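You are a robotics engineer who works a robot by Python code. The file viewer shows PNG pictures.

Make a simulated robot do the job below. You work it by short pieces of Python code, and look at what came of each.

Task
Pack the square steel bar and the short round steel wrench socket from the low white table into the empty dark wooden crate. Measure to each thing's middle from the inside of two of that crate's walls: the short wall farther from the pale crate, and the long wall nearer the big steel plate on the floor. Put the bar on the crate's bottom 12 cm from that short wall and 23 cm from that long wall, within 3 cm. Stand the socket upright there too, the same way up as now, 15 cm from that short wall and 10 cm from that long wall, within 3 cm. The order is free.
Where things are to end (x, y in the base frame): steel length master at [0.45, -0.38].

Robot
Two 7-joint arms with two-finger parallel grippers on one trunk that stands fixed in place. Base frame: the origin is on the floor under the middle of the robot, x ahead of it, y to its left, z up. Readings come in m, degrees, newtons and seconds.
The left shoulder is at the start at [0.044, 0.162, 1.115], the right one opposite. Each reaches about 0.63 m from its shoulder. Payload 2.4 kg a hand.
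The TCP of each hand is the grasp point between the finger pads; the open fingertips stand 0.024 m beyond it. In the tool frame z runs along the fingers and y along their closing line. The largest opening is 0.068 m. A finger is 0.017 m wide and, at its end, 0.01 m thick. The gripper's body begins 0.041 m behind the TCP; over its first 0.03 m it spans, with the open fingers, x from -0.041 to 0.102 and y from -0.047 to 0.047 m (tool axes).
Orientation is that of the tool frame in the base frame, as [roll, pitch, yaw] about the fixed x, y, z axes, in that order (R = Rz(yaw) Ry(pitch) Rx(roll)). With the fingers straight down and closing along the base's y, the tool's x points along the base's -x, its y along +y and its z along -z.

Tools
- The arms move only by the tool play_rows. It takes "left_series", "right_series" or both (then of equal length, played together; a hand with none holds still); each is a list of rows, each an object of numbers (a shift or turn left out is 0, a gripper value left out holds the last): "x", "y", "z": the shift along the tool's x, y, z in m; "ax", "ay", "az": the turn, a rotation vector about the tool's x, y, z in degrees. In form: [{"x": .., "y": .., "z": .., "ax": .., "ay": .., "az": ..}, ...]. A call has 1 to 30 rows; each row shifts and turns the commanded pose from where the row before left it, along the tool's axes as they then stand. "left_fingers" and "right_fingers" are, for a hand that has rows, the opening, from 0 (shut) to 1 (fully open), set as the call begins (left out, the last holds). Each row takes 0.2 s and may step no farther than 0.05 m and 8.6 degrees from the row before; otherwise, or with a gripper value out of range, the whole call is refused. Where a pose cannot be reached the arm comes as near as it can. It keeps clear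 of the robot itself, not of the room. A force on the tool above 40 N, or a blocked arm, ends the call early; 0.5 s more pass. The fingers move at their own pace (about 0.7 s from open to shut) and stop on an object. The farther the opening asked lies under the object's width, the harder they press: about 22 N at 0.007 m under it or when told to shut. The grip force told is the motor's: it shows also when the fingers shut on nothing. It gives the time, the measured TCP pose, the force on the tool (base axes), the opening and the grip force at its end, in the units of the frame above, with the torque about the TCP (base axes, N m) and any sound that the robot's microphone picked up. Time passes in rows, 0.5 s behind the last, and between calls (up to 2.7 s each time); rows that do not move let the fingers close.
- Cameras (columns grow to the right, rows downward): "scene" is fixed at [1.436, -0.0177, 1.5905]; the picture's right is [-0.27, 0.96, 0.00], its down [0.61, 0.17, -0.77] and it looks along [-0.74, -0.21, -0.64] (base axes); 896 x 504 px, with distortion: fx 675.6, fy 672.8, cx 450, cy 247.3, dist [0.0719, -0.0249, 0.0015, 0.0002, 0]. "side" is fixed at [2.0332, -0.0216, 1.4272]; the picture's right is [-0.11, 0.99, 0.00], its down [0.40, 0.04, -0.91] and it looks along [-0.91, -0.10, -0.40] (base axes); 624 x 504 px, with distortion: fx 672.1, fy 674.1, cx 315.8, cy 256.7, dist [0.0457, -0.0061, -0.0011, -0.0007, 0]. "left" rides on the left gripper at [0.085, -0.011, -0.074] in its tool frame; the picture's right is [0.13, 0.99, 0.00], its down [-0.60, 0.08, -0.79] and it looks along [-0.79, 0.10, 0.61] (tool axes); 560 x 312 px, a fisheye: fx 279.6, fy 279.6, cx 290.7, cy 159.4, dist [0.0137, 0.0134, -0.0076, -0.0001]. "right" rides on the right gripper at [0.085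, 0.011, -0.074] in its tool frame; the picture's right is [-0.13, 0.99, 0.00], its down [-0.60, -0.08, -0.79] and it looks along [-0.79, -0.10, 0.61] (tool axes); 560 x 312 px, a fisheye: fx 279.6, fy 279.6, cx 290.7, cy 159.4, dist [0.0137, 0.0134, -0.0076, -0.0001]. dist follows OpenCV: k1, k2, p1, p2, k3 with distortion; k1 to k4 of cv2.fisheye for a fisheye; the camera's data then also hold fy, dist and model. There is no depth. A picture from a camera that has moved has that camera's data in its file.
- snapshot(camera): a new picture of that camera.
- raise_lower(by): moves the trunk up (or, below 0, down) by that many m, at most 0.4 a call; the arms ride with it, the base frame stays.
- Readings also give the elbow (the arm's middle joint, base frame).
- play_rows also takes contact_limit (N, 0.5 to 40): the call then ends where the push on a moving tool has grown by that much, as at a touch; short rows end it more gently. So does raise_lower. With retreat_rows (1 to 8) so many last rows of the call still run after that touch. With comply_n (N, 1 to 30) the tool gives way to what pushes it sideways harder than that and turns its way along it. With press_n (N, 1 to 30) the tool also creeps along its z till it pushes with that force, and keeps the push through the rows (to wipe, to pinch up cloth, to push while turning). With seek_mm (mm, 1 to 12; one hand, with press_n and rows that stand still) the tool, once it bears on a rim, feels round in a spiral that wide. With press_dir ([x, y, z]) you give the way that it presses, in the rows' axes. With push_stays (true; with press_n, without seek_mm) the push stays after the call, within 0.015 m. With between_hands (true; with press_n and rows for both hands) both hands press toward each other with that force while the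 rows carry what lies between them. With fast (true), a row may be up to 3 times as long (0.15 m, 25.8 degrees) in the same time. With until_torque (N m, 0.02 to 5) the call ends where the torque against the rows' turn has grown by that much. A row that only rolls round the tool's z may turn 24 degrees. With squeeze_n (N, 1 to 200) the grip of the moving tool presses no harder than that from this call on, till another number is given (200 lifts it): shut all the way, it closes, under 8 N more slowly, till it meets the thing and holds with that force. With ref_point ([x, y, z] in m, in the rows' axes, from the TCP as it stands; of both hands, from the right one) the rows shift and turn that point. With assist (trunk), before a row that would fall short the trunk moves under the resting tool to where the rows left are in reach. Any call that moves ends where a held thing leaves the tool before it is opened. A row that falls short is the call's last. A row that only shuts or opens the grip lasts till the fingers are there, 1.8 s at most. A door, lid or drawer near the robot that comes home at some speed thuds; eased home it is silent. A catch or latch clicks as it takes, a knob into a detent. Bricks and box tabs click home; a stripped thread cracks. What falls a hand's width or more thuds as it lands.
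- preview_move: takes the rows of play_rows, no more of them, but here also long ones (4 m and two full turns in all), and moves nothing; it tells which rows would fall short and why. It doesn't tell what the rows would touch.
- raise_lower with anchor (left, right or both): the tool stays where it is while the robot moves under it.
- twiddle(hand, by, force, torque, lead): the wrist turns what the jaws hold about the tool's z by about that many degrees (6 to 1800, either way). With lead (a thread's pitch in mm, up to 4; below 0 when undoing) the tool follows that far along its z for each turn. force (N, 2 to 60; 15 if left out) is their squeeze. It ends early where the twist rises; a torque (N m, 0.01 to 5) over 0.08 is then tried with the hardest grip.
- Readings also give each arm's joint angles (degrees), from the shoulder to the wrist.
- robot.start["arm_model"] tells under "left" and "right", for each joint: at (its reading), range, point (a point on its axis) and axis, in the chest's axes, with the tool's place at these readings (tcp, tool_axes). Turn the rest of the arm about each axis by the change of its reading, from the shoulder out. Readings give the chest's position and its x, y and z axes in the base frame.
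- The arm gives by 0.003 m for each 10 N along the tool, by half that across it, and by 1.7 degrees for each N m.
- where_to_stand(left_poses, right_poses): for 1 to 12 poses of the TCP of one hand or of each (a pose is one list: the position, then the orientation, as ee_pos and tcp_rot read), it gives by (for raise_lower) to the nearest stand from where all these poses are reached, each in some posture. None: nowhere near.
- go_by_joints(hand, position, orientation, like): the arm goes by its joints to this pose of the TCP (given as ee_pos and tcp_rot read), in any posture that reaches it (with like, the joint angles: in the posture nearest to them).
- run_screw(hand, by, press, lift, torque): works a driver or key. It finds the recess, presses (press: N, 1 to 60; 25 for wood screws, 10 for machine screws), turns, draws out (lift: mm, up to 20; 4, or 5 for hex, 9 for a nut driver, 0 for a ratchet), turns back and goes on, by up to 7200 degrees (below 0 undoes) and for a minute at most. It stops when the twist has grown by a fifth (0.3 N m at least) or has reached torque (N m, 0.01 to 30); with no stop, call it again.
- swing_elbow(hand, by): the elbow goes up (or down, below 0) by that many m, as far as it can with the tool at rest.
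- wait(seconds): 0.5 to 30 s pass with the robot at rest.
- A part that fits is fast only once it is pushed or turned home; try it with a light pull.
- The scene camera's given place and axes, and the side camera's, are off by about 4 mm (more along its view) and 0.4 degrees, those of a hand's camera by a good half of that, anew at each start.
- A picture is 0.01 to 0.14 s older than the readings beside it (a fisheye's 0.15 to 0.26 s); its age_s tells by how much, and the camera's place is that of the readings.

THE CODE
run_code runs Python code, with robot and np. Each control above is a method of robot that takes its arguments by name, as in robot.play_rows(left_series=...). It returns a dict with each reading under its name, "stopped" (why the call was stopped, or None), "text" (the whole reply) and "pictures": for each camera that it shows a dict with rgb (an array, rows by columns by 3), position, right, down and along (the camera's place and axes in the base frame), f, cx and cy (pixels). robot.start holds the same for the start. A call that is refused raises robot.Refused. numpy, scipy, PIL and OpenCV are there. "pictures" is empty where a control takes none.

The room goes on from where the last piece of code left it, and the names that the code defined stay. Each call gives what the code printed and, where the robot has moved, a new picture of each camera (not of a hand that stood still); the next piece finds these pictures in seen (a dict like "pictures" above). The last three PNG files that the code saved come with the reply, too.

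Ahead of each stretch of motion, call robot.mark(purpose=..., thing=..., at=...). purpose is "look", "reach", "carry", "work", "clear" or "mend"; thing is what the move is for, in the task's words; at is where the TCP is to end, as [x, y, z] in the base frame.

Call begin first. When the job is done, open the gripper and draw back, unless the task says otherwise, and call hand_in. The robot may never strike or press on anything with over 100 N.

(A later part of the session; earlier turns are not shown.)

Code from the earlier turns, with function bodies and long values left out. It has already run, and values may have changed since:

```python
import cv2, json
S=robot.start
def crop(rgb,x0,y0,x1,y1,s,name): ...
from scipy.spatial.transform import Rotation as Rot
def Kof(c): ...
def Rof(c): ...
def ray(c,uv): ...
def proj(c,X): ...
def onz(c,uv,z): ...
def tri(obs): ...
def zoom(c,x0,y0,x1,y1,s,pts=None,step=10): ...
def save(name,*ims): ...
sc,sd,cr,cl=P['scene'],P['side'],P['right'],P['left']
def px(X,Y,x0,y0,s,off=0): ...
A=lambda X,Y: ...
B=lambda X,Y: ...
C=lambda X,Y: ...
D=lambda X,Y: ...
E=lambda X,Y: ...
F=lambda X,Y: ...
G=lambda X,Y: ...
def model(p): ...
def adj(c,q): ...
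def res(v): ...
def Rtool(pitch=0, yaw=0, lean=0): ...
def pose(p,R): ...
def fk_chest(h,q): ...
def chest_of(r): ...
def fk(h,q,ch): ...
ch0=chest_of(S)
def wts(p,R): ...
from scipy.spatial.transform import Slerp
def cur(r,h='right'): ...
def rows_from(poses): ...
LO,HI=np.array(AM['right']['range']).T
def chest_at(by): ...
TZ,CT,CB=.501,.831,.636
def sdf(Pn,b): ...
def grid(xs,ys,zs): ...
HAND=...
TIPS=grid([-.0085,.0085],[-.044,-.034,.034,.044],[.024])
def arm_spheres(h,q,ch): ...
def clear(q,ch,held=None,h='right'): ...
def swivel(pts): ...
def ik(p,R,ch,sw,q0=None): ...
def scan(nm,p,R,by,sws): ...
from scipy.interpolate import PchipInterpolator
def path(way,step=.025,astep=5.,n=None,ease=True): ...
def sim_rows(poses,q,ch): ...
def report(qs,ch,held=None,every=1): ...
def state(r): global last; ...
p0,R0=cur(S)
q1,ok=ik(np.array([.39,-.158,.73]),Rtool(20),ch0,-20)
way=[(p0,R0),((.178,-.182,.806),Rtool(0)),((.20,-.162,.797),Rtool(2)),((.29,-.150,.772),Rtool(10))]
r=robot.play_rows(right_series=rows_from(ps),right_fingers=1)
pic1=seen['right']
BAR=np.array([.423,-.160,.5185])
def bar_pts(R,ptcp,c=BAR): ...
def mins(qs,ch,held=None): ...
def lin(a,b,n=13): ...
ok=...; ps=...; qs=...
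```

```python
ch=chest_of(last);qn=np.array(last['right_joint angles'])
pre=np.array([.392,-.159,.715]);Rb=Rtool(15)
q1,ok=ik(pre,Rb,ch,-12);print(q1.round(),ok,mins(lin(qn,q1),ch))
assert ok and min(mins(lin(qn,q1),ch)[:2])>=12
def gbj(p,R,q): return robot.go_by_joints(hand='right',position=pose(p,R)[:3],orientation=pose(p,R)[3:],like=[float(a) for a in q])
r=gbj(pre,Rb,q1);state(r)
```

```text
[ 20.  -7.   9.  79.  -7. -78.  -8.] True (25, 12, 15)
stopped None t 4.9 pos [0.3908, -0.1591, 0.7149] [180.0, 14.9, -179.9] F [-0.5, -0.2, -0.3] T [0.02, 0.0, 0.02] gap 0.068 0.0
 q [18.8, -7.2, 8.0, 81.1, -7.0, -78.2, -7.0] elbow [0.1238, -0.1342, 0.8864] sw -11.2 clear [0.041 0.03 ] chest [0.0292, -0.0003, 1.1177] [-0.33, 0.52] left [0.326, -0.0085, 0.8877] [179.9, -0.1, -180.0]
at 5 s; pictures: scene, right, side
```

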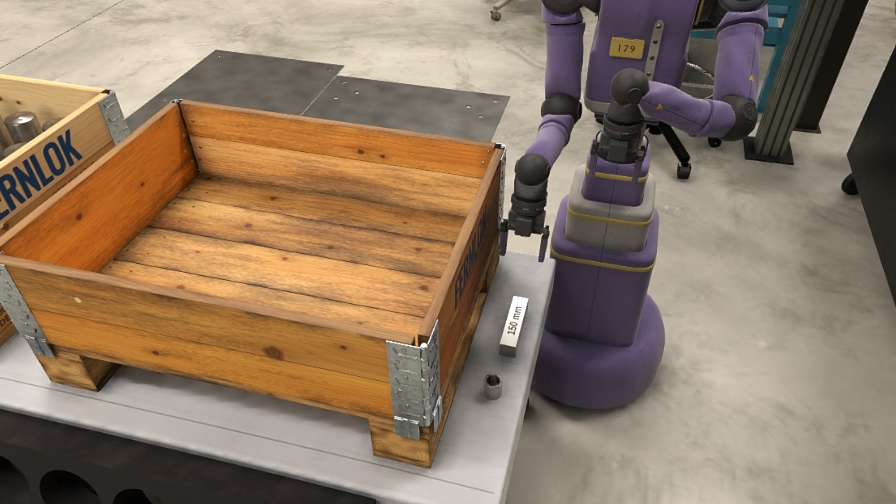

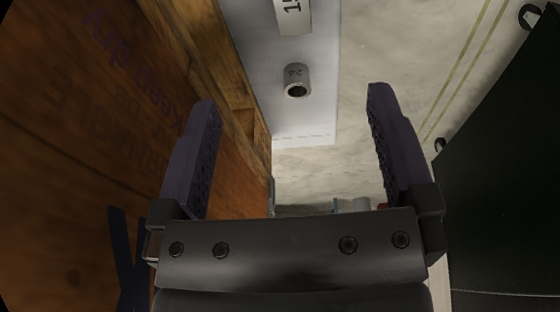

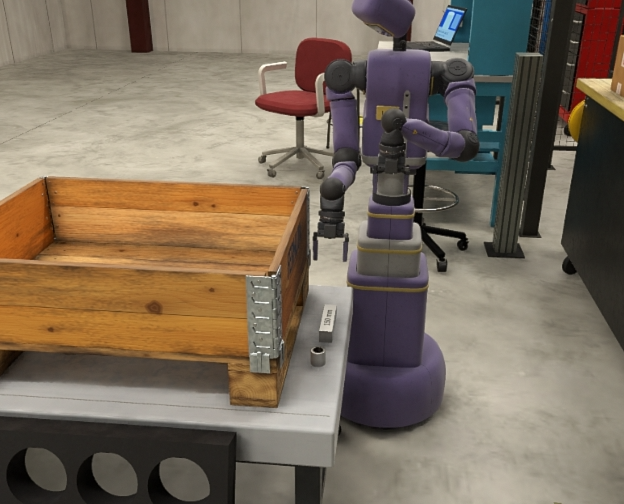

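```python
pic2=seen['right']
r=robot.raise_lower(by=-.11);state(r)
pic3=robot.snapshot(camera='right')['pictures']['right']
def circ(c,rad,z,n=16): return np.array([[c[0]+rad*np.cos(a),c[1]+rad*np.sin(a),z] for a in np.linspace(0,2*np.pi,n,endpoint=False)])
MP=np.r_[grid([.348,.423,.498],[-.1775,-.1425],[.536]),circ((.597,-.169),.018,.537)]
save('a.png',zoom(pic1,260,0,330,135,6,proj(pic1,MP)),zoom(pic2,260,0,330,110,7,proj(pic2,MP)),zoom(pic3,245,0,335,180,5,proj(pic3,MP)))
```

```text
stopped None t 6.8 pos [0.3905, -0.158, 0.6066] [180.0, 14.8, -179.9] F [0.1, 0.1, -0.6] T [-0.03, 0.0, -0.01] gap 0.068 0.1
 q [18.3, -2.7, 2.0, 87.2, -2.4, -80.5, -2.0] elbow [0.1264, -0.1542, 0.7694] sw -3.8 clear [0.041 0.03 ] chest [0.0458, -0.0006, 1.0073] [-0.22, 0.63] left [0.3273, -0.0079, 0.7777] [179.9, 0.0, -180.0]
at 7 s; pictures: scene, right, left, side, a.png
```

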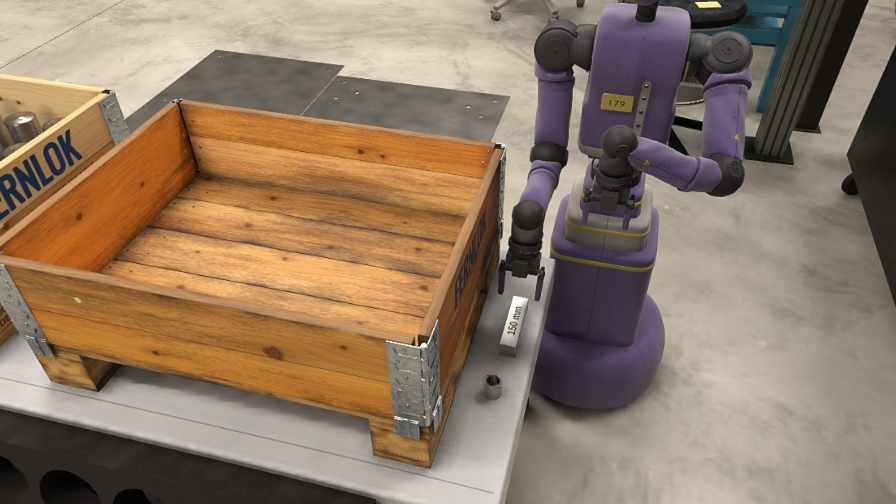

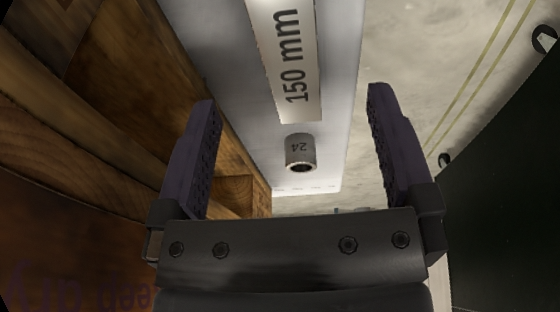

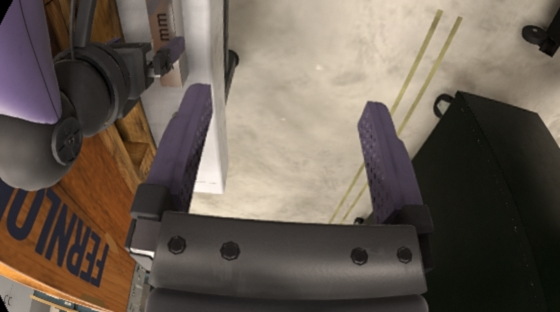

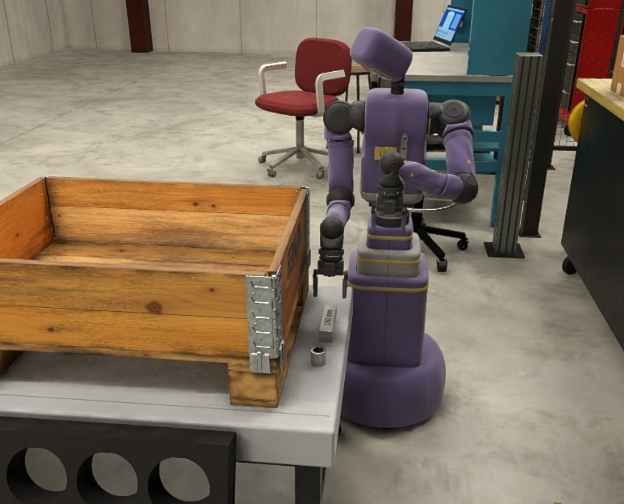

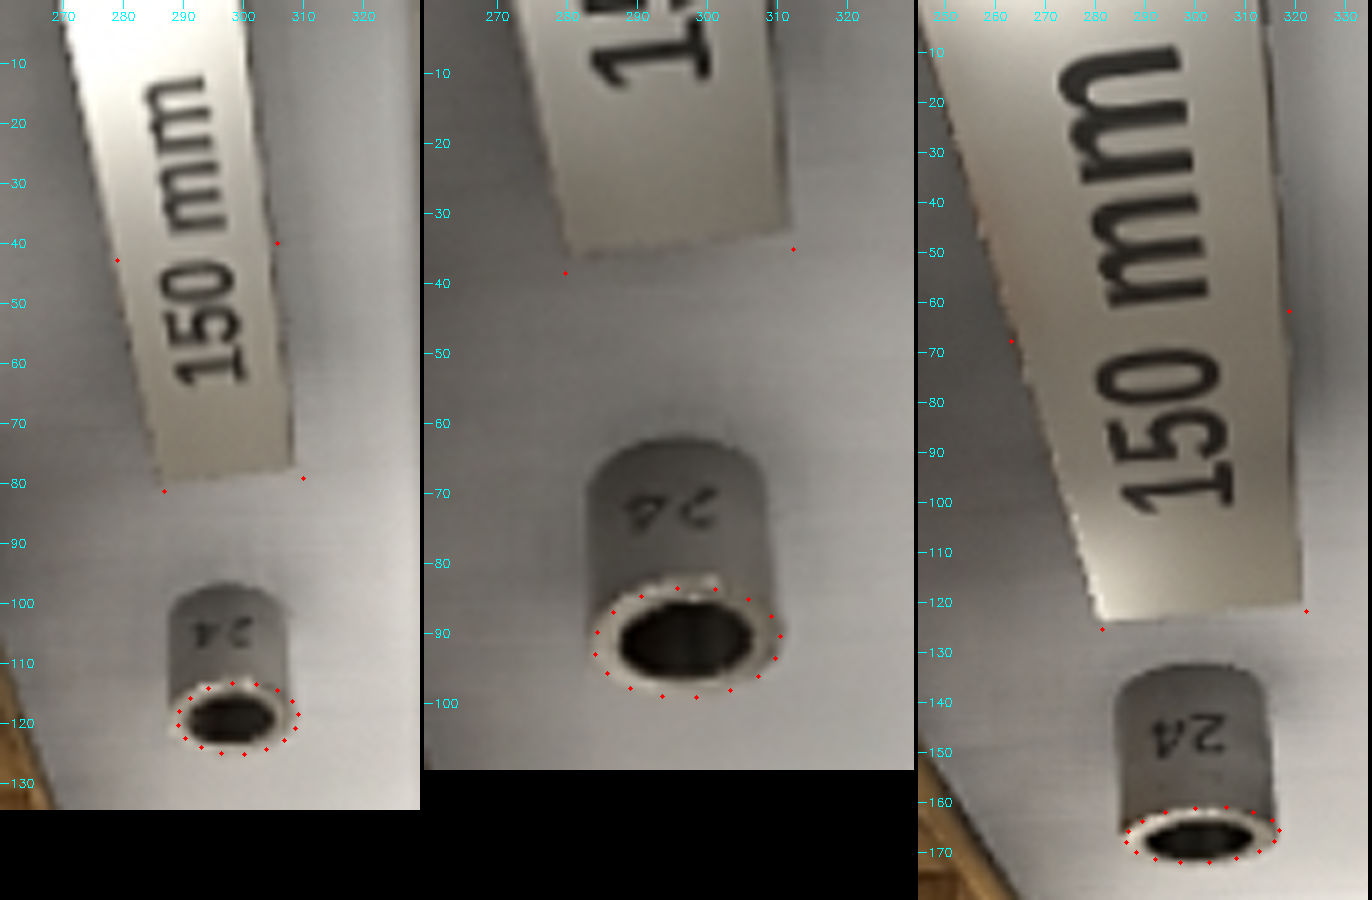

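```python
a1=lambda X,Y:px(X,Y,260,0,6);a2=lambda X,Y:px(X,Y,260,0,7,424);a3=lambda X,Y:px(X,Y,245,0,5,918)
print(tri([(pic1,a1(162,484)),(pic2,a2(570,258)),(pic3,a3(1099,622)),(cr,C(156,630))]))
print(tri([(pic1,a1(295,469)),(pic2,a2(793,232)),(pic3,a3(1302,603)),(cr,C(286,620))]))
print(tri([(pic1,a1(231,719)),(pic2,a2(686,640)),(pic3,a3(1200,838)),(cr,C(192,846))]))
ch=chest_of(last);qn=np.array(last['right_joint angles']);print(ch)
BAR=np.array([.422,-.160,.518]);g=BAR-Rb.apply([0,0,.013])
ps=path([cur(last),(g,Rb)],.015);qs=sim_rows(ps,qn,ch);report(qs,ch,every=2)
print(robot.preview_move(right_series=rows_from(ps))['text'])
held=bar_pts(Rb,g,BAR)
psl=path([(g,Rb),(g+[0,.002,.06],Rb),((.53,-.155,.885),Rtool(23))],.03);ql=sim_rows(psl,qs[-1],ch);report(ql,ch,held,2)
print(robot.preview_move(right_series=rows_from(ps+psl[1:]))['text'])
```

```text
(array([ 0.4955, -0.1775,  0.5358]), array([ 0.2,  0.1, -1. ,  0.4,  0.2, -0.2,  1.2, -0.4]))
(array([ 0.4939, -0.1432,  0.5367]), array([ 0.8,  0.1, -0.8,  0.2, -0. ,  0. ,  0.6, -0.5]))
(array([ 0.5948, -0.1699,  0.538 ]), array([ 0.7, -0.1, -0.5,  0.4, -0.3, -0.1,  0.6, -0.4]))
(array([ 4.5800e-02, -6.0000e-04,  1.0073e+00]), array([[ 9.849e-01,  0.000e+00,  1.734e-01],
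       [ 1.000e-04,  1.000e+00, -5.000e-04],
       [-1.734e-01,  5.000e-04,  9.849e-01]]))
0 [ 0.389 -0.157  0.608] q [ 18  -3   2  87  -2 -80  -2] sw -4 arm 41 hand 30 z [ 0.26  0.   -0.97]
2 [ 0.395 -0.158  0.594] q [ 20  -2   2  81  -2 -77  -2] sw -4 arm 40 hand 29 z [ 0.26  0.   -0.97]
4 [ 0.405 -0.159  0.569] q [ 24  -2   2  70  -2 -69  -2] sw -3 arm 39 hand 28 z [ 0.26  0.   -0.97]
6 [ 0.414 -0.16   0.543] q [ 29  -2   3  55  -2 -60  -2] sw -3 arm 38 hand 27 z [ 0.26  0.   -0.97]
8 [ 0.419 -0.16   0.531] q [ 33  -1   3  46  -2 -54  -1] sw -3 arm 38 hand 26 z [ 0.26  0.   -0.97]
every row is in reach
0 [ 0.419 -0.16   0.531] q [ 33  -1   3  46  -2 -54  -1] sw -3 arm 38 hand 26 z [ 0.26  0.   -0.97]
2 [ 0.419 -0.159  0.56 ] q [ 29  -2   3  60  -2 -64  -2] sw -3 arm 39 hand 28 z [ 0.26  0.   -0.97]
4 [ 0.42  -0.158  0.616] q [ 26  -2   2  79  -2 -80  -2] sw -4 arm 40 hand 29 z [ 0.27  0.   -0.96]
6 [ 0.428 -0.157  0.672] q [ 28  -3   2  90  -3 -91  -2] sw -4 arm 41 hand 30 z [ 0.29  0.   -0.96]
8 [ 0.443 -0.156  0.727] q [  34   -3    2   95   -3 -101   -2] sw -3 arm 42 hand 31 z [ 0.32  0.   -0.95]
10 [ 0.466 -0.155  0.781] q [  44   -3    2   93   -3 -108   -2] sw -3 arm 41 hand 32 z [ 0.34  0.   -0.94]
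12 [ 0.495 -0.155  0.833] q [  56   -3    2   86   -3 -111   -2] sw -3 arm 43 hand 32 z [ 0.37  0.   -0.93]
14 [ 0.524 -0.155  0.877] q [  68   -2    2   74   -3 -109   -1] sw -3 arm 61 hand 40 z [ 0.39  0.   -0.92]
15 [ 0.53  -0.155  0.885] q [  70   -2    2   71   -3 -109   -1] sw -3 arm 67 hand 45 z [ 0.39  0.   -0.92]
every row is in reach
at 7 s; pictures: scene, side
```

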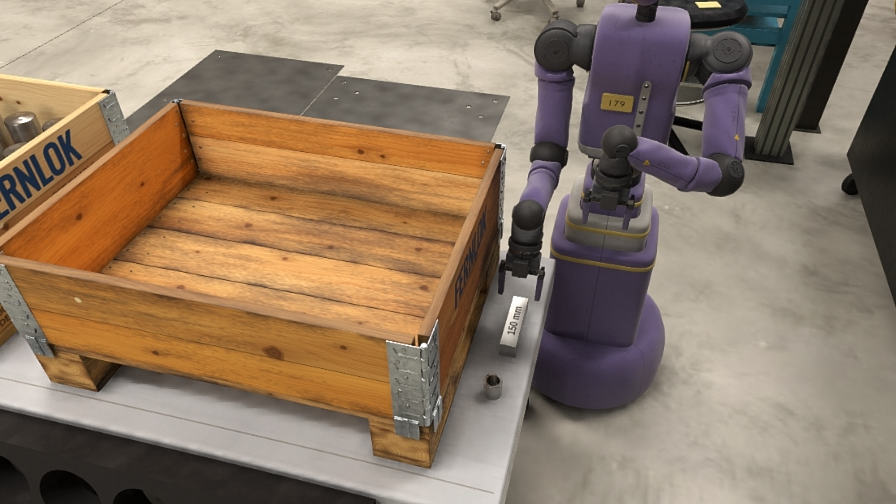

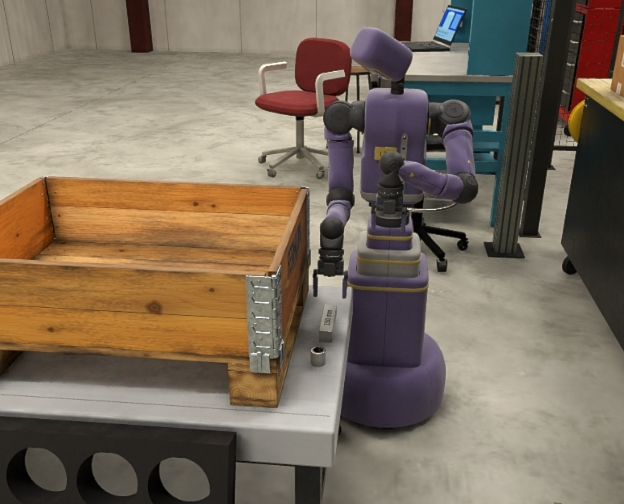

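```python
BAR=np.array([.421,-.160,.5185]);g=BAR-Rb.apply([0,0,.012])
ps=path([cur(last),(g,Rb)],.015)
r=robot.play_rows(right_series=rows_from(ps));state(r)
if r['stopped'] is None and np.linalg.norm(r['right_force'])<5:
    r=robot.play_rows(right_series=[{}],right_fingers=0);state(r)
```

```text
stopped None t 9.4 pos [0.419, -0.1626, 0.5287] [180.0, 14.8, -179.9] F [-0.2, 0.6, -0.2] T [0.0, -0.02, 0.01] gap 0.068 0.1
 q [31.3, -1.2, 2.5, 48.5, -1.8, -54.9, -1.5] elbow [0.1745, -0.1594, 0.7917] sw -2.8 clear [0.037 0.026] chest [0.0463, -0.0007, 1.0072] [-0.22, 0.63] left [0.3265, -0.0075, 0.7768] [179.9, -0.1, -180.0]
  right joints allow a turn about the tool's z of [210.0, -210.0]
stopped None t 10.2 pos [0.4185, -0.1606, 0.529] [179.8, 15.1, -180.0] F [-3.2, 3.2, 2.5] T [-0.03, -0.09, 0.05] gap 0.0349 22.0
 q [31.3, -1.2, 2.5, 48.5, -1.6, -54.6, -1.5] elbow [0.1745, -0.1594, 0.7917] sw -2.8 clear [0.038 0.027] chest [0.0458, -0.0001, 1.0073] [-0.22, 0.63] left [0.3269, -0.0073, 0.7768] [179.9, -0.1, -179.9]
  left_mean force [0.13, -0.06, 0.14]
  right_mean force [0.03, 1.13, 0.77]
  right joints allow a turn about the tool's z of [210.0, -210.0]
at 10 s; pictures: scene, right, side
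```

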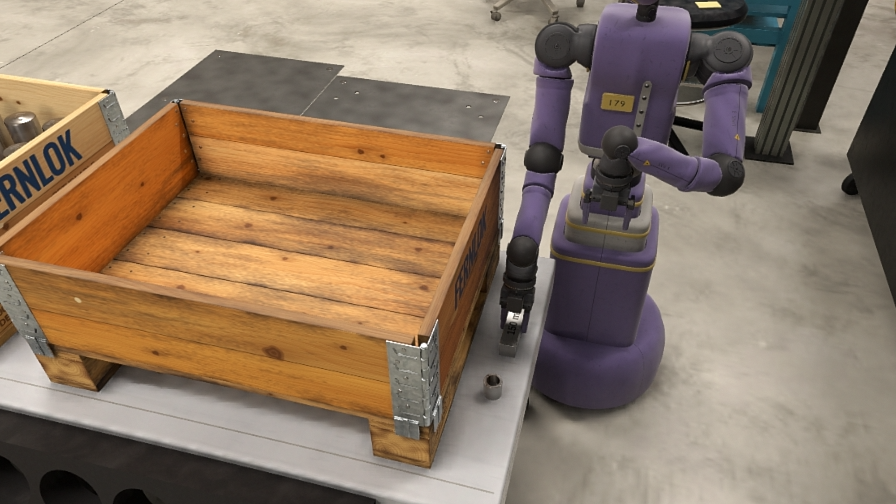

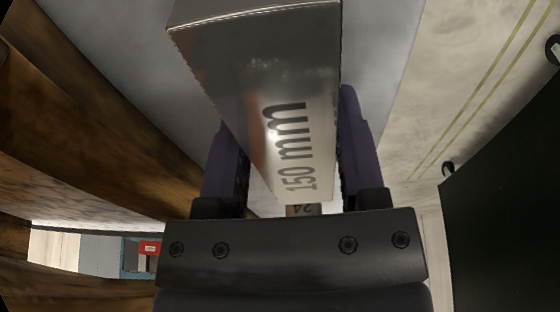

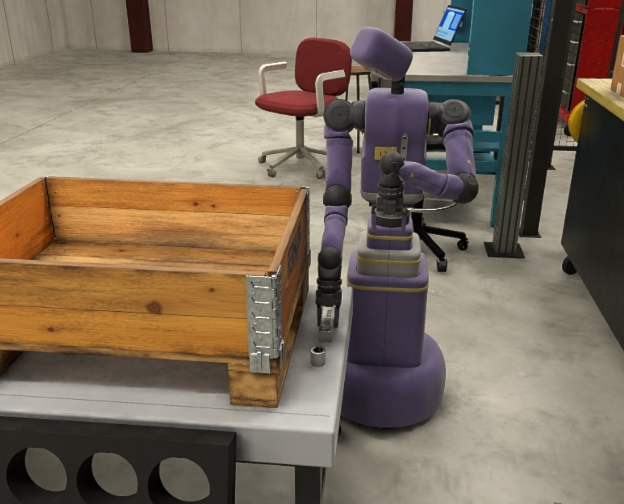

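```python
pg=seen['right'];gp,gR=cur(last)
robot.mark(purpose='carry',thing='square steel bar',at=[.447,-.377,.664])
ps=path([(gp,gR),(gp+[0,.002,.05],gR)],.015)
r=robot.play_rows(right_series=rows_from(ps));state(r)
pl_=robot.snapshot(camera='right')['pictures']['right']
save('a.png',zoom(pg,150,0,400,230,3,None,20),zoom(pl_,150,0,400,230,3,None,20))
```

```text
stopped None t 12.6 pos [0.42, -0.1588, 0.5799] [179.7, 14.8, 179.9] F [0.1, 0.1, -14.5] T [0.0, 0.06, 0.01] gap 0.0349 22.2
 q [25.7, -2.0, 2.1, 70.8, -2.0, -71.4, -1.5] elbow [0.1534, -0.1563, 0.781] sw -3.2 clear [0.04  0.029] chest [0.0493, -0.0013, 1.0064] [-0.22, 0.63] left [0.328, -0.0087, 0.7773] [179.9, -0.1, -180.0]
  right joints allow a turn about the tool's z of [100.0, -220.0]
at 13 s; pictures: scene, right, side, a.png
```

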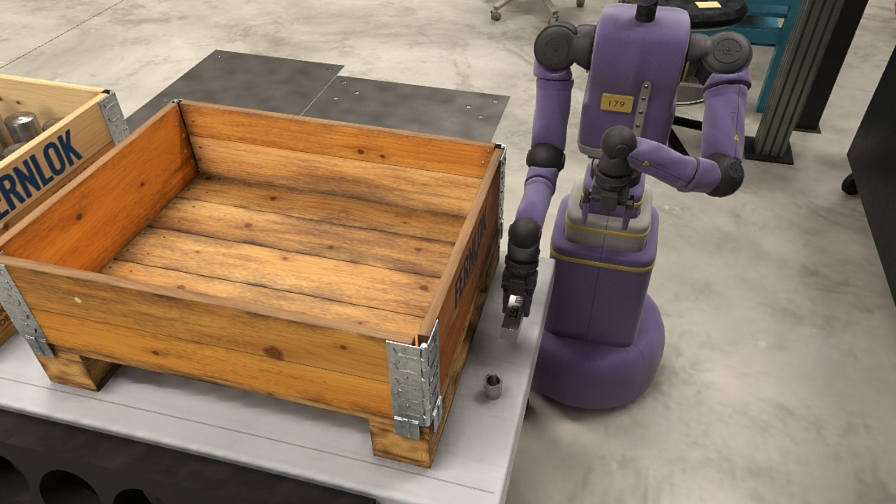

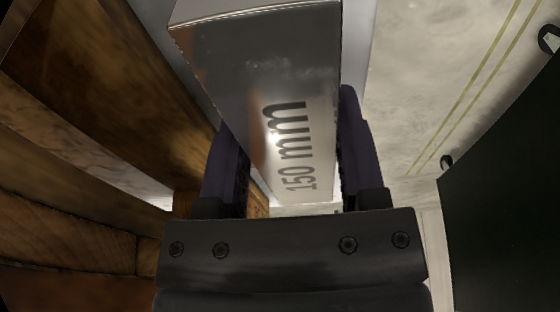

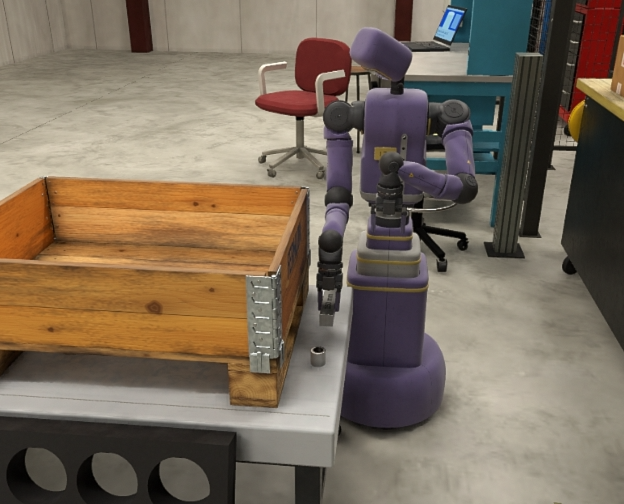

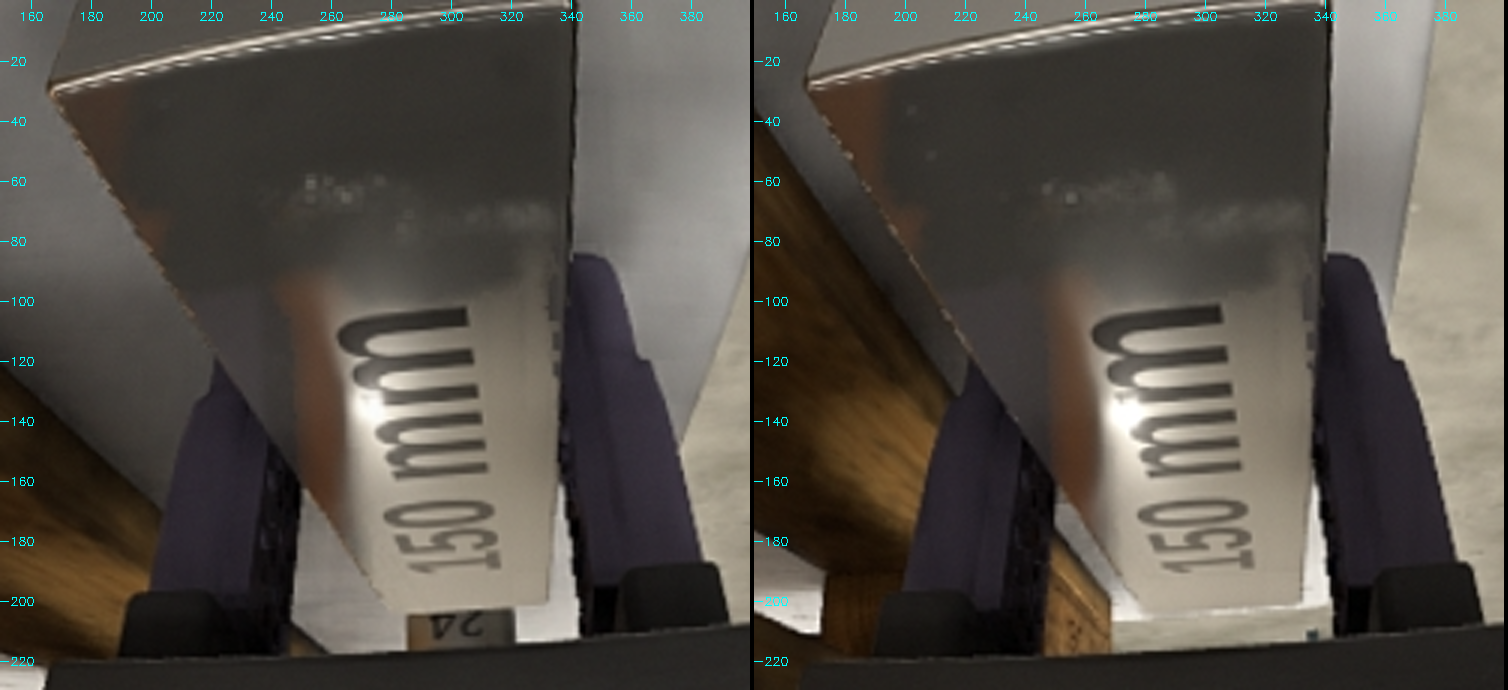

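```python
ch=chest_of(last);qn=np.array(last['right_joint angles'])
held=bar_pts(gR,gp,BAR)
psl=path([cur(last),((.44,-.157,.72),Rtool(18)),((.53,-.157,.885),Rtool(22))],.028);ql=sim_rows(psl,qn,ch);print(mins(ql,ch,held))
for yaw,sw in[(-25,75),(-25,90)]:
    Rp=Rtool(15,yaw);pl=np.array([.449,-.379,CB+.0175])-Rp.apply(gR.inv().apply(BAR-gp))
    ov=np.array([pl[0]+.01,pl[1],.86])
    qo,ok=ik(ov,Rp,ch,sw)
    print(yaw,sw,ok,pl)
    report(lin(ql[-1],qo,9),ch,held)
    qd=sim_rows(path([(ov,Rp),(pl,Rp)],.04),qo,ch);report(qd,ch,held,2)
```

```text
(38, 28, 2)
-25 75 True [ 0.44651271 -0.37846063  0.66400631]
0 [ 0.53  -0.157  0.885] q [  71   -2    2   71   -3 -110   -1] sw -3 arm 65 hand 44 z [ 0.37  0.   -0.93]
1 [ 0.54  -0.178  0.902] q [  73    6   -6   71    6 -107    3] sw 8 arm 51 hand 49 z [ 0.44 -0.04 -0.9 ]
2 [ 0.545 -0.199  0.913] q [  75   14  -15   71   16 -105    7] sw 19 arm 48 hand 42 z [ 0.48 -0.08 -0.87]
3 [ 0.544 -0.222  0.916] q [  77   22  -23   71   25 -102   11] sw 30 arm 56 hand 42 z [ 0.49 -0.11 -0.87]
4 [ 0.539 -0.248  0.913] q [ 79  30 -31  71  34 -99  15] sw 40 arm 68 hand 36 z [ 0.47 -0.13 -0.87]
5 [ 0.528 -0.277  0.904] q [ 80  38 -39  71  44 -96  19] sw 50 arm 82 hand 29 z [ 0.43 -0.15 -0.89]
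6 [ 0.511 -0.31   0.891] q [ 82  46 -48  71  53 -94  23] sw 59 arm 91 hand 33 z [ 0.38 -0.15 -0.91]
7 [ 0.487 -0.344  0.876] q [ 84  54 -56  71  62 -91  27] sw 67 arm 99 hand 50 z [ 0.31 -0.14 -0.94]
8 [ 0.457 -0.378  0.86 ] q [ 86  62 -64  71  71 -88  31] sw 75 arm 108 hand 69 z [ 0.23 -0.11 -0.97]
0 [ 0.457 -0.378  0.86 ] q [ 86  62 -64  71  71 -88  31] sw 75 arm 108 hand 69 z [ 0.23 -0.11 -0.97]
2 [ 0.455 -0.378  0.821] q [ 81  62 -65  72  71 -81  32] sw 79 arm 95 hand 45 z [ 0.23 -0.11 -0.97]
4 [ 0.451 -0.378  0.742] q [ 70  60 -68  67  70 -68  33] sw 86 arm 65 hand 37 z [ 0.23 -0.11 -0.97]
6 [ 0.447 -0.378  0.677] q [ 64  54 -70  57  70 -57  30] sw 89 arm 32 hand 37 z [ 0.23 -0.11 -0.97]
7 [ 0.447 -0.378  0.664] q [ 63  52 -70  53  70 -55  28] sw 90 arm 25 hand 25 z [ 0.23 -0.11 -0.97]
-25 90 True [ 0.44651271 -0.37846063  0.66400631]
0 [ 0.53  -0.157  0.885] q [  71   -2    2   71   -3 -110   -1] sw -3 arm 65 hand 44 z [ 0.37  0.   -0.93]
1 [ 0.546 -0.168  0.92 ] q [  75    6  -10   71    8 -106    3] sw 12 arm 59 hand 63 z [ 0.49 -0.06 -0.87]
2 [ 0.554 -0.179  0.941] q [  79   14  -22   71   19 -102    7] sw 26 arm 65 hand 70 z [ 0.55 -0.1  -0.83]
3 [ 0.556 -0.196  0.948] q [ 83  22 -33  71  29 -99  12] sw 39 arm 80 hand 72 z [ 0.57 -0.13 -0.81]
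4 [ 0.552 -0.221  0.943] q [ 87  31 -45  71  40 -95  16] sw 52 arm 97 hand 64 z [ 0.55 -0.16 -0.82]
5 [ 0.541 -0.254  0.93 ] q [ 92  39 -57  71  51 -91  20] sw 63 arm 111 hand 51 z [ 0.49 -0.19 -0.85]
6 [ 0.522 -0.294  0.91 ] q [ 96  47 -69  71  62 -87  25] sw 73 arm 117 hand 40 z [ 0.42 -0.19 -0.89]
7 [ 0.494 -0.337  0.887] q [100  55 -81  71  72 -83  29] sw 82 arm 111 hand 48 z [ 0.32 -0.17 -0.93]
8 [ 0.457 -0.378  0.86 ] q [104  63 -93  71  83 -79  33] sw 90 arm 120 hand 69 z [ 0.23 -0.11 -0.97]
0 [ 0.457 -0.378  0.86 ] q [104  63 -93  71  83 -79  33] sw 90 arm 120 hand 69 z [ 0.23 -0.11 -0.97]
2 [ 0.455 -0.378  0.821] q [ 99  64 -94  72  83 -73  35] sw 94 arm 96 hand 45 z [ 0.23 -0.11 -0.97]
4 [ 0.451 -0.378  0.742] q [ 88  61 -97  67  82 -59  35] sw 102 arm 75 hand 37 z [ 0.23 -0.11 -0.97]
6 [ 0.447 -0.378  0.677] q [ 78  54 -98  57  85 -49  32] sw 108 arm 60 hand 37 z [ 0.23 -0.11 -0.97]
7 [ 0.447 -0.378  0.664] q [ 76  53 -98  53  86 -47  31] sw 109 arm 53 hand 25 z [ 0.23 -0.11 -0.97]
at 13 s; pictures: none, as the robot has not moved
```

```python
psl=path([cur(last),((.46,-.157,.72),Rtool(19)),((.537,-.157,.893),Rtool(22))],.028);ql=sim_rows(psl,qn,ch);print(mins(ql,ch,held))
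t=robot.preview_move(right_series=rows_from(psl))['text'];print(t);assert t.startswith('every')
r=robot.play_rows(right_series=rows_from(psl));state(r)
ch=chest_of(last);qn=np.array(last['right_joint angles'])
ov=np.array([pl[0]+.008,pl[1],.872]);qo,ok=ik(ov,Rp,ch,84);print(ok,qo.round(),mins(lin(qn,qo),ch,held))
qd=sim_rows(path([(ov,Rp),(pl,Rp)],.04),qo,ch);print(mins(qd,ch,held))
```

```text
(38, 28, 5)
every row is in reach
stopped None t 16.0 pos [0.5351, -0.1566, 0.8914] [-179.7, 22.0, -179.8] F [1.4, 0.5, -14.4] T [0.04, 0.11, 0.01] gap 0.0349 22.4
 q [72.6, -2.1, 1.2, 70.4, -2.9, -110.9, -0.7] elbow [0.2864, -0.1538, 0.9216] sw -2.0 clear [0.071 0.053] chest [0.0499, -0.0017, 1.008] [-0.22, 0.63] left [0.3281, -0.0087, 0.7772] [179.9, -0.1, -179.9]
  right joints allow a turn about the tool's z of [130.0, -200.0]
True [ 99.  64. -82.  72.  79. -84.  33.] (63, 49, 4)
(44, 24, 30)
at 16 s; pictures: scene, right, side
```

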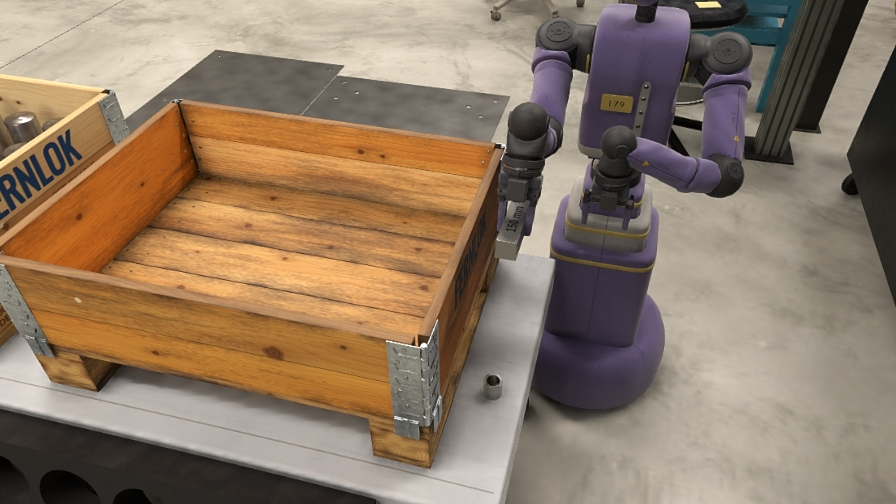

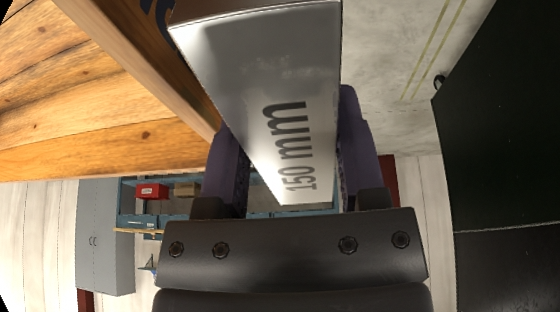

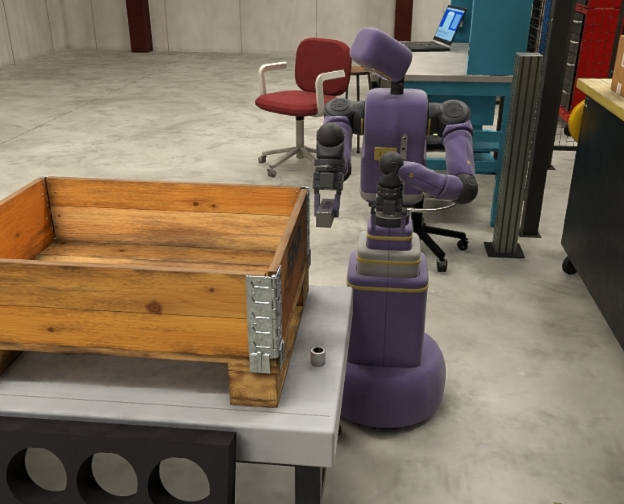

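```python
r=gbj(ov,Rp,qo);state(r)
ch=chest_of(last);qn=np.array(last['right_joint angles'])
psd=path([cur(last),(pl+[0,0,.014],Rp)],.028);qd=sim_rows(psd,qn,ch);print(mins(qd,ch,held))
print(robot.preview_move(right_series=rows_from(psd+[(pl-[0,0,.012],Rp)]))['text'])
```

```text
stopped None t 18.4 pos [0.4558, -0.3786, 0.8714] [179.8, 14.9, 155.2] F [-0.6, -0.4, -13.1] T [0.05, 0.12, -0.03] gap 0.0349 21.6
 q [96.1, 63.9, -76.2, 73.5, 77.0, -86.7, 33.4] elbow [0.1882, -0.3675, 1.001] sw 80.4 clear [0.125 0.081] chest [0.049, -0.0044, 1.0063] [-0.22, 0.63] left [0.3284, -0.0087, 0.7774] [179.9, -0.1, -180.0]
(45, 36, 28)
every row is in reach
at 18 s; pictures: scene, right, side
```

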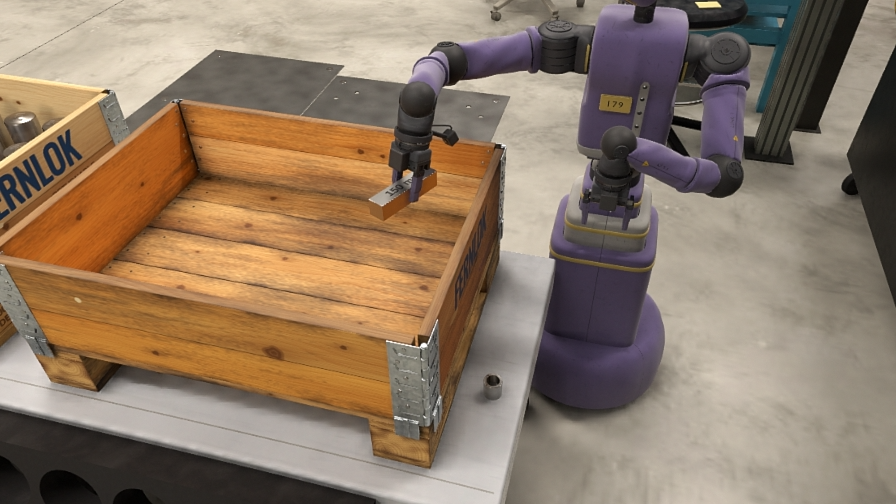

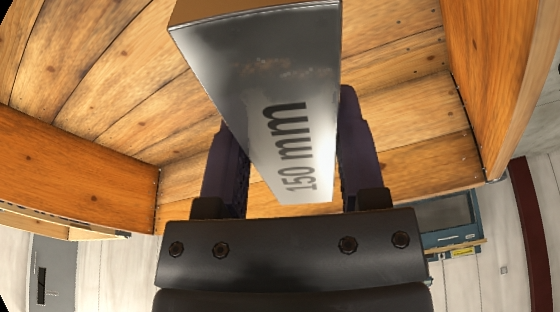

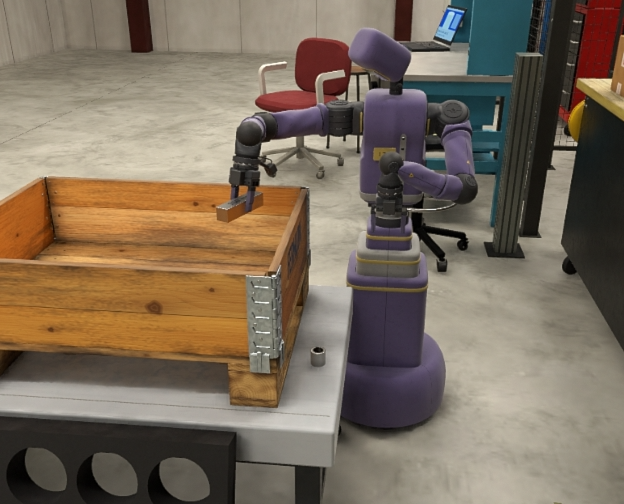

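```python
pic4=seen['right'];print(proj(pic4,[[.778,-.257,CB],[.778,-1.016,CB],[.778,-.257,CT]]).round(1))
r=robot.play_rows(right_series=rows_from(psd));state(r)
if r['stopped'] is None and r['right_force'][2]<-10:
    p,R=cur(last)
    ps=path([(p,R),(p-[0,0,.024],R)],.003,ease=False)
    r=robot.play_rows(right_series=rows_from(ps),contact_limit=8);state(r);print(r['text'])
```

```text
[[450.1  68.3]
 [161.7 167.7]
 [486.9 179.7]]
stopped None t 20.8 pos [0.447, -0.377, 0.6778] [-179.8, 14.8, 154.7] F [0.1, 0.6, -13.5] T [0.01, 0.1, -0.01] gap 0.0349 22.0
 q [70.3, 55.6, -82.7, 59.7, 74.8, -54.0, 34.2] elbow [0.2001, -0.3469, 0.9301] sw 97.6 clear [0.047 0.034] chest [0.0493, -0.0034, 1.0082] [-0.22, 0.63] left [0.3281, -0.0088, 0.7772] [179.9, -0.1, -180.0]
  right joints allow a turn about the tool's z of [140.0, -200.0]
stopped stopped in row 8 (right hand): the force on the tool changed by as much as was asked; the commanded pose now lies on the row's line, as far along as the tool got t 22.9 pos [0.4452, -0.3792, 0.6624] [-179.8, 14.9, 154.7] F [-0.4, 0.7, -13.9] T [-0.02, 0.07, 0.04] gap 0.0349 21.3
 q [68.2, 53.9, -82.3, 56.3, 75.2, -51.7, 32.6] elbow [0.2014, -0.3388, 0.9244] sw 98.3 clear [0.039 0.027] chest [0.0491, -0.0034, 1.0081] [-0.221, 0.629] left [0.3281, -0.009, 0.7772] [179.9, -0.1, -180.0]
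  right joints allow a turn about the tool's z of [140.0, -200.0]
  stopped in row 8 (right hand) the force on the tool changed by as much as was asked; the commanded pose now lies on the row's line, as far along as the tool got
t: 22.9
left_ee_pos: [0.3281, -0.009, 0.7772]
left_tcp_rot: [179.9, -0.1, -180.0]
left_force: [0.0, -0.6, -0.5]
left_wrist_torque: [0.0, 0.06, -0.01]
left_finger_gap: 0.0678
left_finger_force: 0.1
left_joint angles: [60.3, 11.8, -60.7, 107.4, 54.9, -115.8, 76.9]
left_elbow: [0.2532, 0.1858, 0.8628]
right_ee_pos: [0.4452, -0.3792, 0.6624]
right_tcp_rot: [-179.8, 14.9, 154.7]
right_force: [-0.4, 0.7, -13.9]
right_wrist_torque: [-0.02, 0.07, 0.04]
right_finger_gap: 0.0349
right_finger_force: 21.3
right_joint angles: [68.2, 53.9, -82.3, 56.3, 75.2, -51.7, 32.6]
right_elbow: [0.2014, -0.3388, 0.9244]
right joints allow a turn about the tool's z of: [140.0, -200.0]
trunk travel left (down, up): [-0.221, 0.629]
chest position: [0.0491, -0.0034, 1.0081]
chest axes: [[0.9845, 0.0006, -0.1756], [0.0, 1.0, 0.0035], [0.1756, -0.0034, 0.9845]]
stopped in row 8 (right hand): the force on the tool changed by as much as was asked; the commanded pose now lies on the row's line, as far along as the tool got
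at 23 s; pictures: scene, right, side
```

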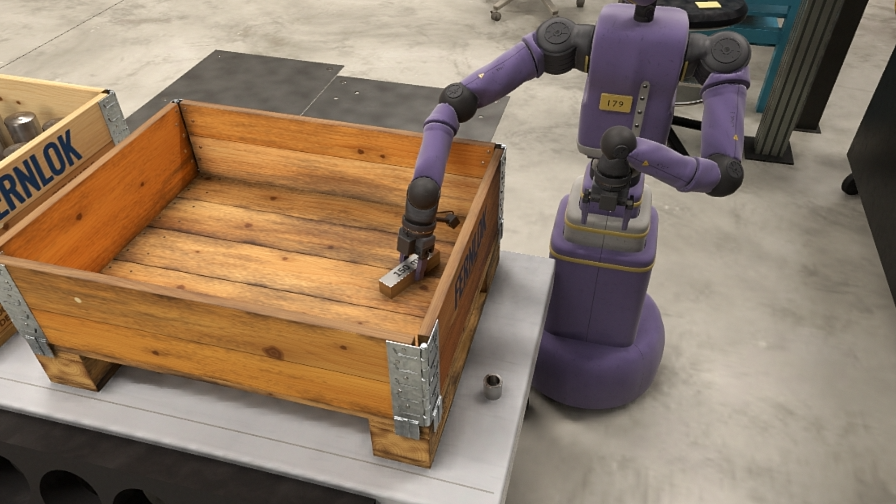

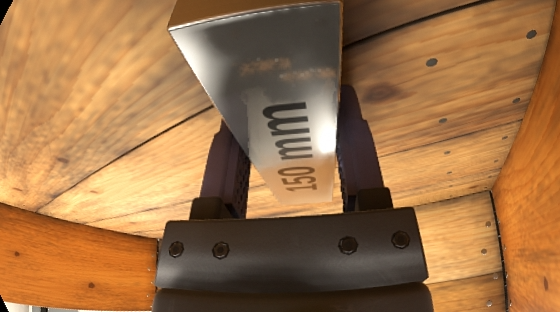

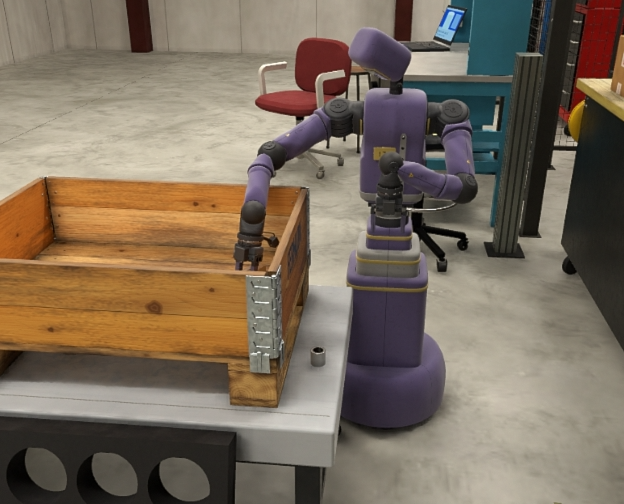

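```python
ch=chest_of(last);qn=np.array(last['right_joint angles']);p,R=cur(last)
BARF=p+R.apply(gR.inv().apply(BAR-gp));print('bar',BARF)
def bar_clear(q,ch):
    _,_,p,R=fk('right',q,ch);Pn=(np.r_[HAND,TIPS]@R.T+p-BARF)@Rot.from_euler('z',-25.3,degrees=True).as_matrix()
    return sdf(Pn,([-.075,-.0175,-.02],[.075,.0175,.017])).min()
# retreat and way to the socket
for top in[(.47,-.36,.87),(.49,-.33,.885)]:
    ps=path([(p,R),(p+[0,0,.05],R),(top,Rtool(18,-20))],.035);qs=sim_rows(ps,qn,ch);print('up',mins(qs,ch),qs[-1].round())
    for e in[(.55,-.165,.87),(.55,-.16,.84),(.55,-.155,.81)]:
        qe,ok=ik(np.array(e),Rtool(20),ch,-14);print('  ',e,ok,qe.round(),mins(lin(qs[-1],qe,21),ch))
SOCK=np.array([.596,-.1695,.519])
for by in[-.04,-.08]:
  c2=chest_at(by)
  ql0,ok0=ik(np.array([.52,-.165,.89]),Rtool(22),c2,-8)
  for yaw in[-90,-105,-120]:
    for sw in[85,100]:
        Rs=Rtool(20,yaw);t=np.array([.32,-.409,.662]);o=np.array([.36,-.40,.86])
        qo,ok=ik(o,Rs,c2,sw,[90,60,-80,90,70,-80,100]);qd=sim_rows(path([(o,Rs),(t+[0.003,0,.04],Rs),(t,Rs)],.03),qo,c2)
        print(by,yaw,sw,ok0,ok,qo.round(),'joint',mins(lin(ql0,qo),c2),'down',mins(qd,c2),'bar %.0f'%(bar_clear(qd[-1],c2)*1000),qd[-1].round())
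```

```text
bar [ 0.44765219 -0.37977881  0.65188754]
up (38, 26, 31) [ 94.  61. -76.  74.  75. -83.  32.]
   (0.55, -0.165, 0.87) True [  76.   -6.   12.   57.  -14. -102.   -7.] (73, 28, 13)
   (0.55, -0.16, 0.84) True [ 72.  -7.  12.  58. -13. -98.  -7.] (61, 18, 16)
   (0.55, -0.155, 0.81) True [ 68.  -7.  12.  56. -13. -93.  -6.] (52, 10, 15)
up (38, 26, 29) [ 97.  54. -76.  70.  74. -86.  34.]
   (0.55, -0.165, 0.87) True [  76.   -6.   12.   57.  -14. -102.   -7.] (77, 28, 13)
   (0.55, -0.16, 0.84) True [ 72.  -7.  12.  58. -13. -98.  -7.] (65, 21, 16)
   (0.55, -0.155, 0.81) True [ 68.  -7.  12.  56. -13. -93.  -6.] (56, 14, 15)
-0.04 -90 85 True True [ 64.  71. -61.  90.  60. -93. 106.] joint (78, 41, 15) down (16, 17, 22) bar 28 [ 42.  57. -70.  64.  51. -58. 111.]
-0.04 -90 100 True True [  96.   72. -103.   90.   71.  -83.  111.] joint (95, 41, 15) down (38, 17, 32) bar 28 [  66.   56. -112.   64.   67.  -46.  120.]
-0.04 -105 85 True True [ 69.  68. -65.  84.  63. -97. 119.] joint (82, 41, 15) down (26, 18, 18) bar 24 [ 47.  53. -74.  57.  57. -61. 120.]
-0.04 -105 100 True True [  95.   69. -102.   84.   74.  -87.  123.] joint (96, 41, 15) down (44, 18, 28) bar 24 [  65.   53. -109.   57.   74.  -51.  126.]
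-0.04 -120 85 True True [  73.   65.  -69.   78.   65. -100.  130.] joint (85, 41, 15) down (32, 21, 15) bar 18 [ 50.  50. -76.  49.  63. -64. 128.]
-0.04 -120 100 True True [  94.   66. -101.   78.   77.  -90.  134.] joint (96, 41, 15) down (50, 21, 24) bar 18 [  63.   49. -106.   49.   81.  -56.  132.]
-0.08 -90 85 True True [ 76.  75. -66.  94.  65. -98. 106.] joint (57, 41, 7) down (15, 17, 17) bar 28 [ 52.  67. -79.  79.  55. -61. 116.]
-0.08 -90 100 True True [ 117.   75. -117.   94.   75.  -87.  110.] joint (76, 41, 7) down (39, 17, 19) bar 28 [  85.   63. -128.   79.   68.  -48.  125.]
-0.08 -105 85 True True [  80.   72.  -71.   89.   67. -102.  119.] joint (60, 41, 7) down (24, 18, 13) bar 24 [ 56.  64. -82.  73.  60. -65. 127.]
-0.08 -105 100 True True [ 113.   71. -113.   89.   78.  -91.  122.] joint (76, 41, 7) down (44, 18, 23) bar 24 [  81.   61. -123.   73.   74.  -53.  133.]
-0.08 -120 85 True True [  83.   69.  -74.   83.   69. -105.  131.] joint (63, 41, 7) down (29, 21, 10) bar 18 [ 58.  61. -83.  67.  66. -69. 136.]
-0.08 -120 100 True True [ 110.   68. -110.   83.   81.  -95.  134.] joint (76, 41, 7) down (50, 21, 20) bar 18 [  78.   59. -118.   67.   80.  -58.  139.]
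at 23 s; pictures: none, as the robot has not moved
```

```python
p,R=cur(last)
r=robot.play_rows(right_series=rows_from([(p,R),(p-[0,0,.0015],R),(p-[0,0,.003],R)]));state(r)
if r['right_force'][2]>-11:
    robot.mark(purpose='clear',thing='square steel bar',at=[.49,-.335,.885])
    p,R=cur(last);ch=chest_of(last);qn=np.array(last['right_joint angles'])
    ps=path([(p,R),(p+[0,0,.05],R),((.49,-.335,.888),Rtool(18,-20))],.035);qs=sim_rows(ps,qn,ch);print('up',mins(qs,ch))
    r=robot.play_rows(right_series=[{},{},{},{}]+rows_from(ps),right_fingers=1);state(r)
```

```text
stopped None t 23.6 pos [0.4453, -0.3804, 0.6624] [-179.9, 14.9, 154.8] F [-0.6, 0.4, -6.9] T [0.1, -0.08, 0.09] gap 0.0349 22.2
 q [68.0, 53.2, -81.9, 54.7, 75.9, -51.5, 31.1] elbow [0.2012, -0.3369, 0.9217] sw 98.0 clear [0.038 0.026] chest [0.0488, -0.0039, 1.0075] [-0.221, 0.629] left [0.327, -0.009, 0.7779] [179.9, -0.1, -179.9]
  right joints allow a turn about the tool's z of [140.0, -200.0]
up (37, 25, 28)
stopped None t 28.4 pos [0.4902, -0.3342, 0.8855] [-179.8, 18.2, 159.8] F [0.4, -0.1, -0.5] T [0.02, 0.0, 0.0] gap 0.0679 0.2
 q [96.7, 55.2, -74.9, 71.1, 73.4, -86.3, 34.7] elbow [0.2197, -0.3443, 1.0064] sw 78.5 clear [0.112 0.045] chest [0.0473, -0.0015, 1.0079] [-0.22, 0.629] left [0.3275, -0.0093, 0.7778] [179.9, -0.1, -180.0]
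  right joints allow a turn about the tool's z of [140.0, -200.0]
at 28 s; pictures: scene, right, side
```

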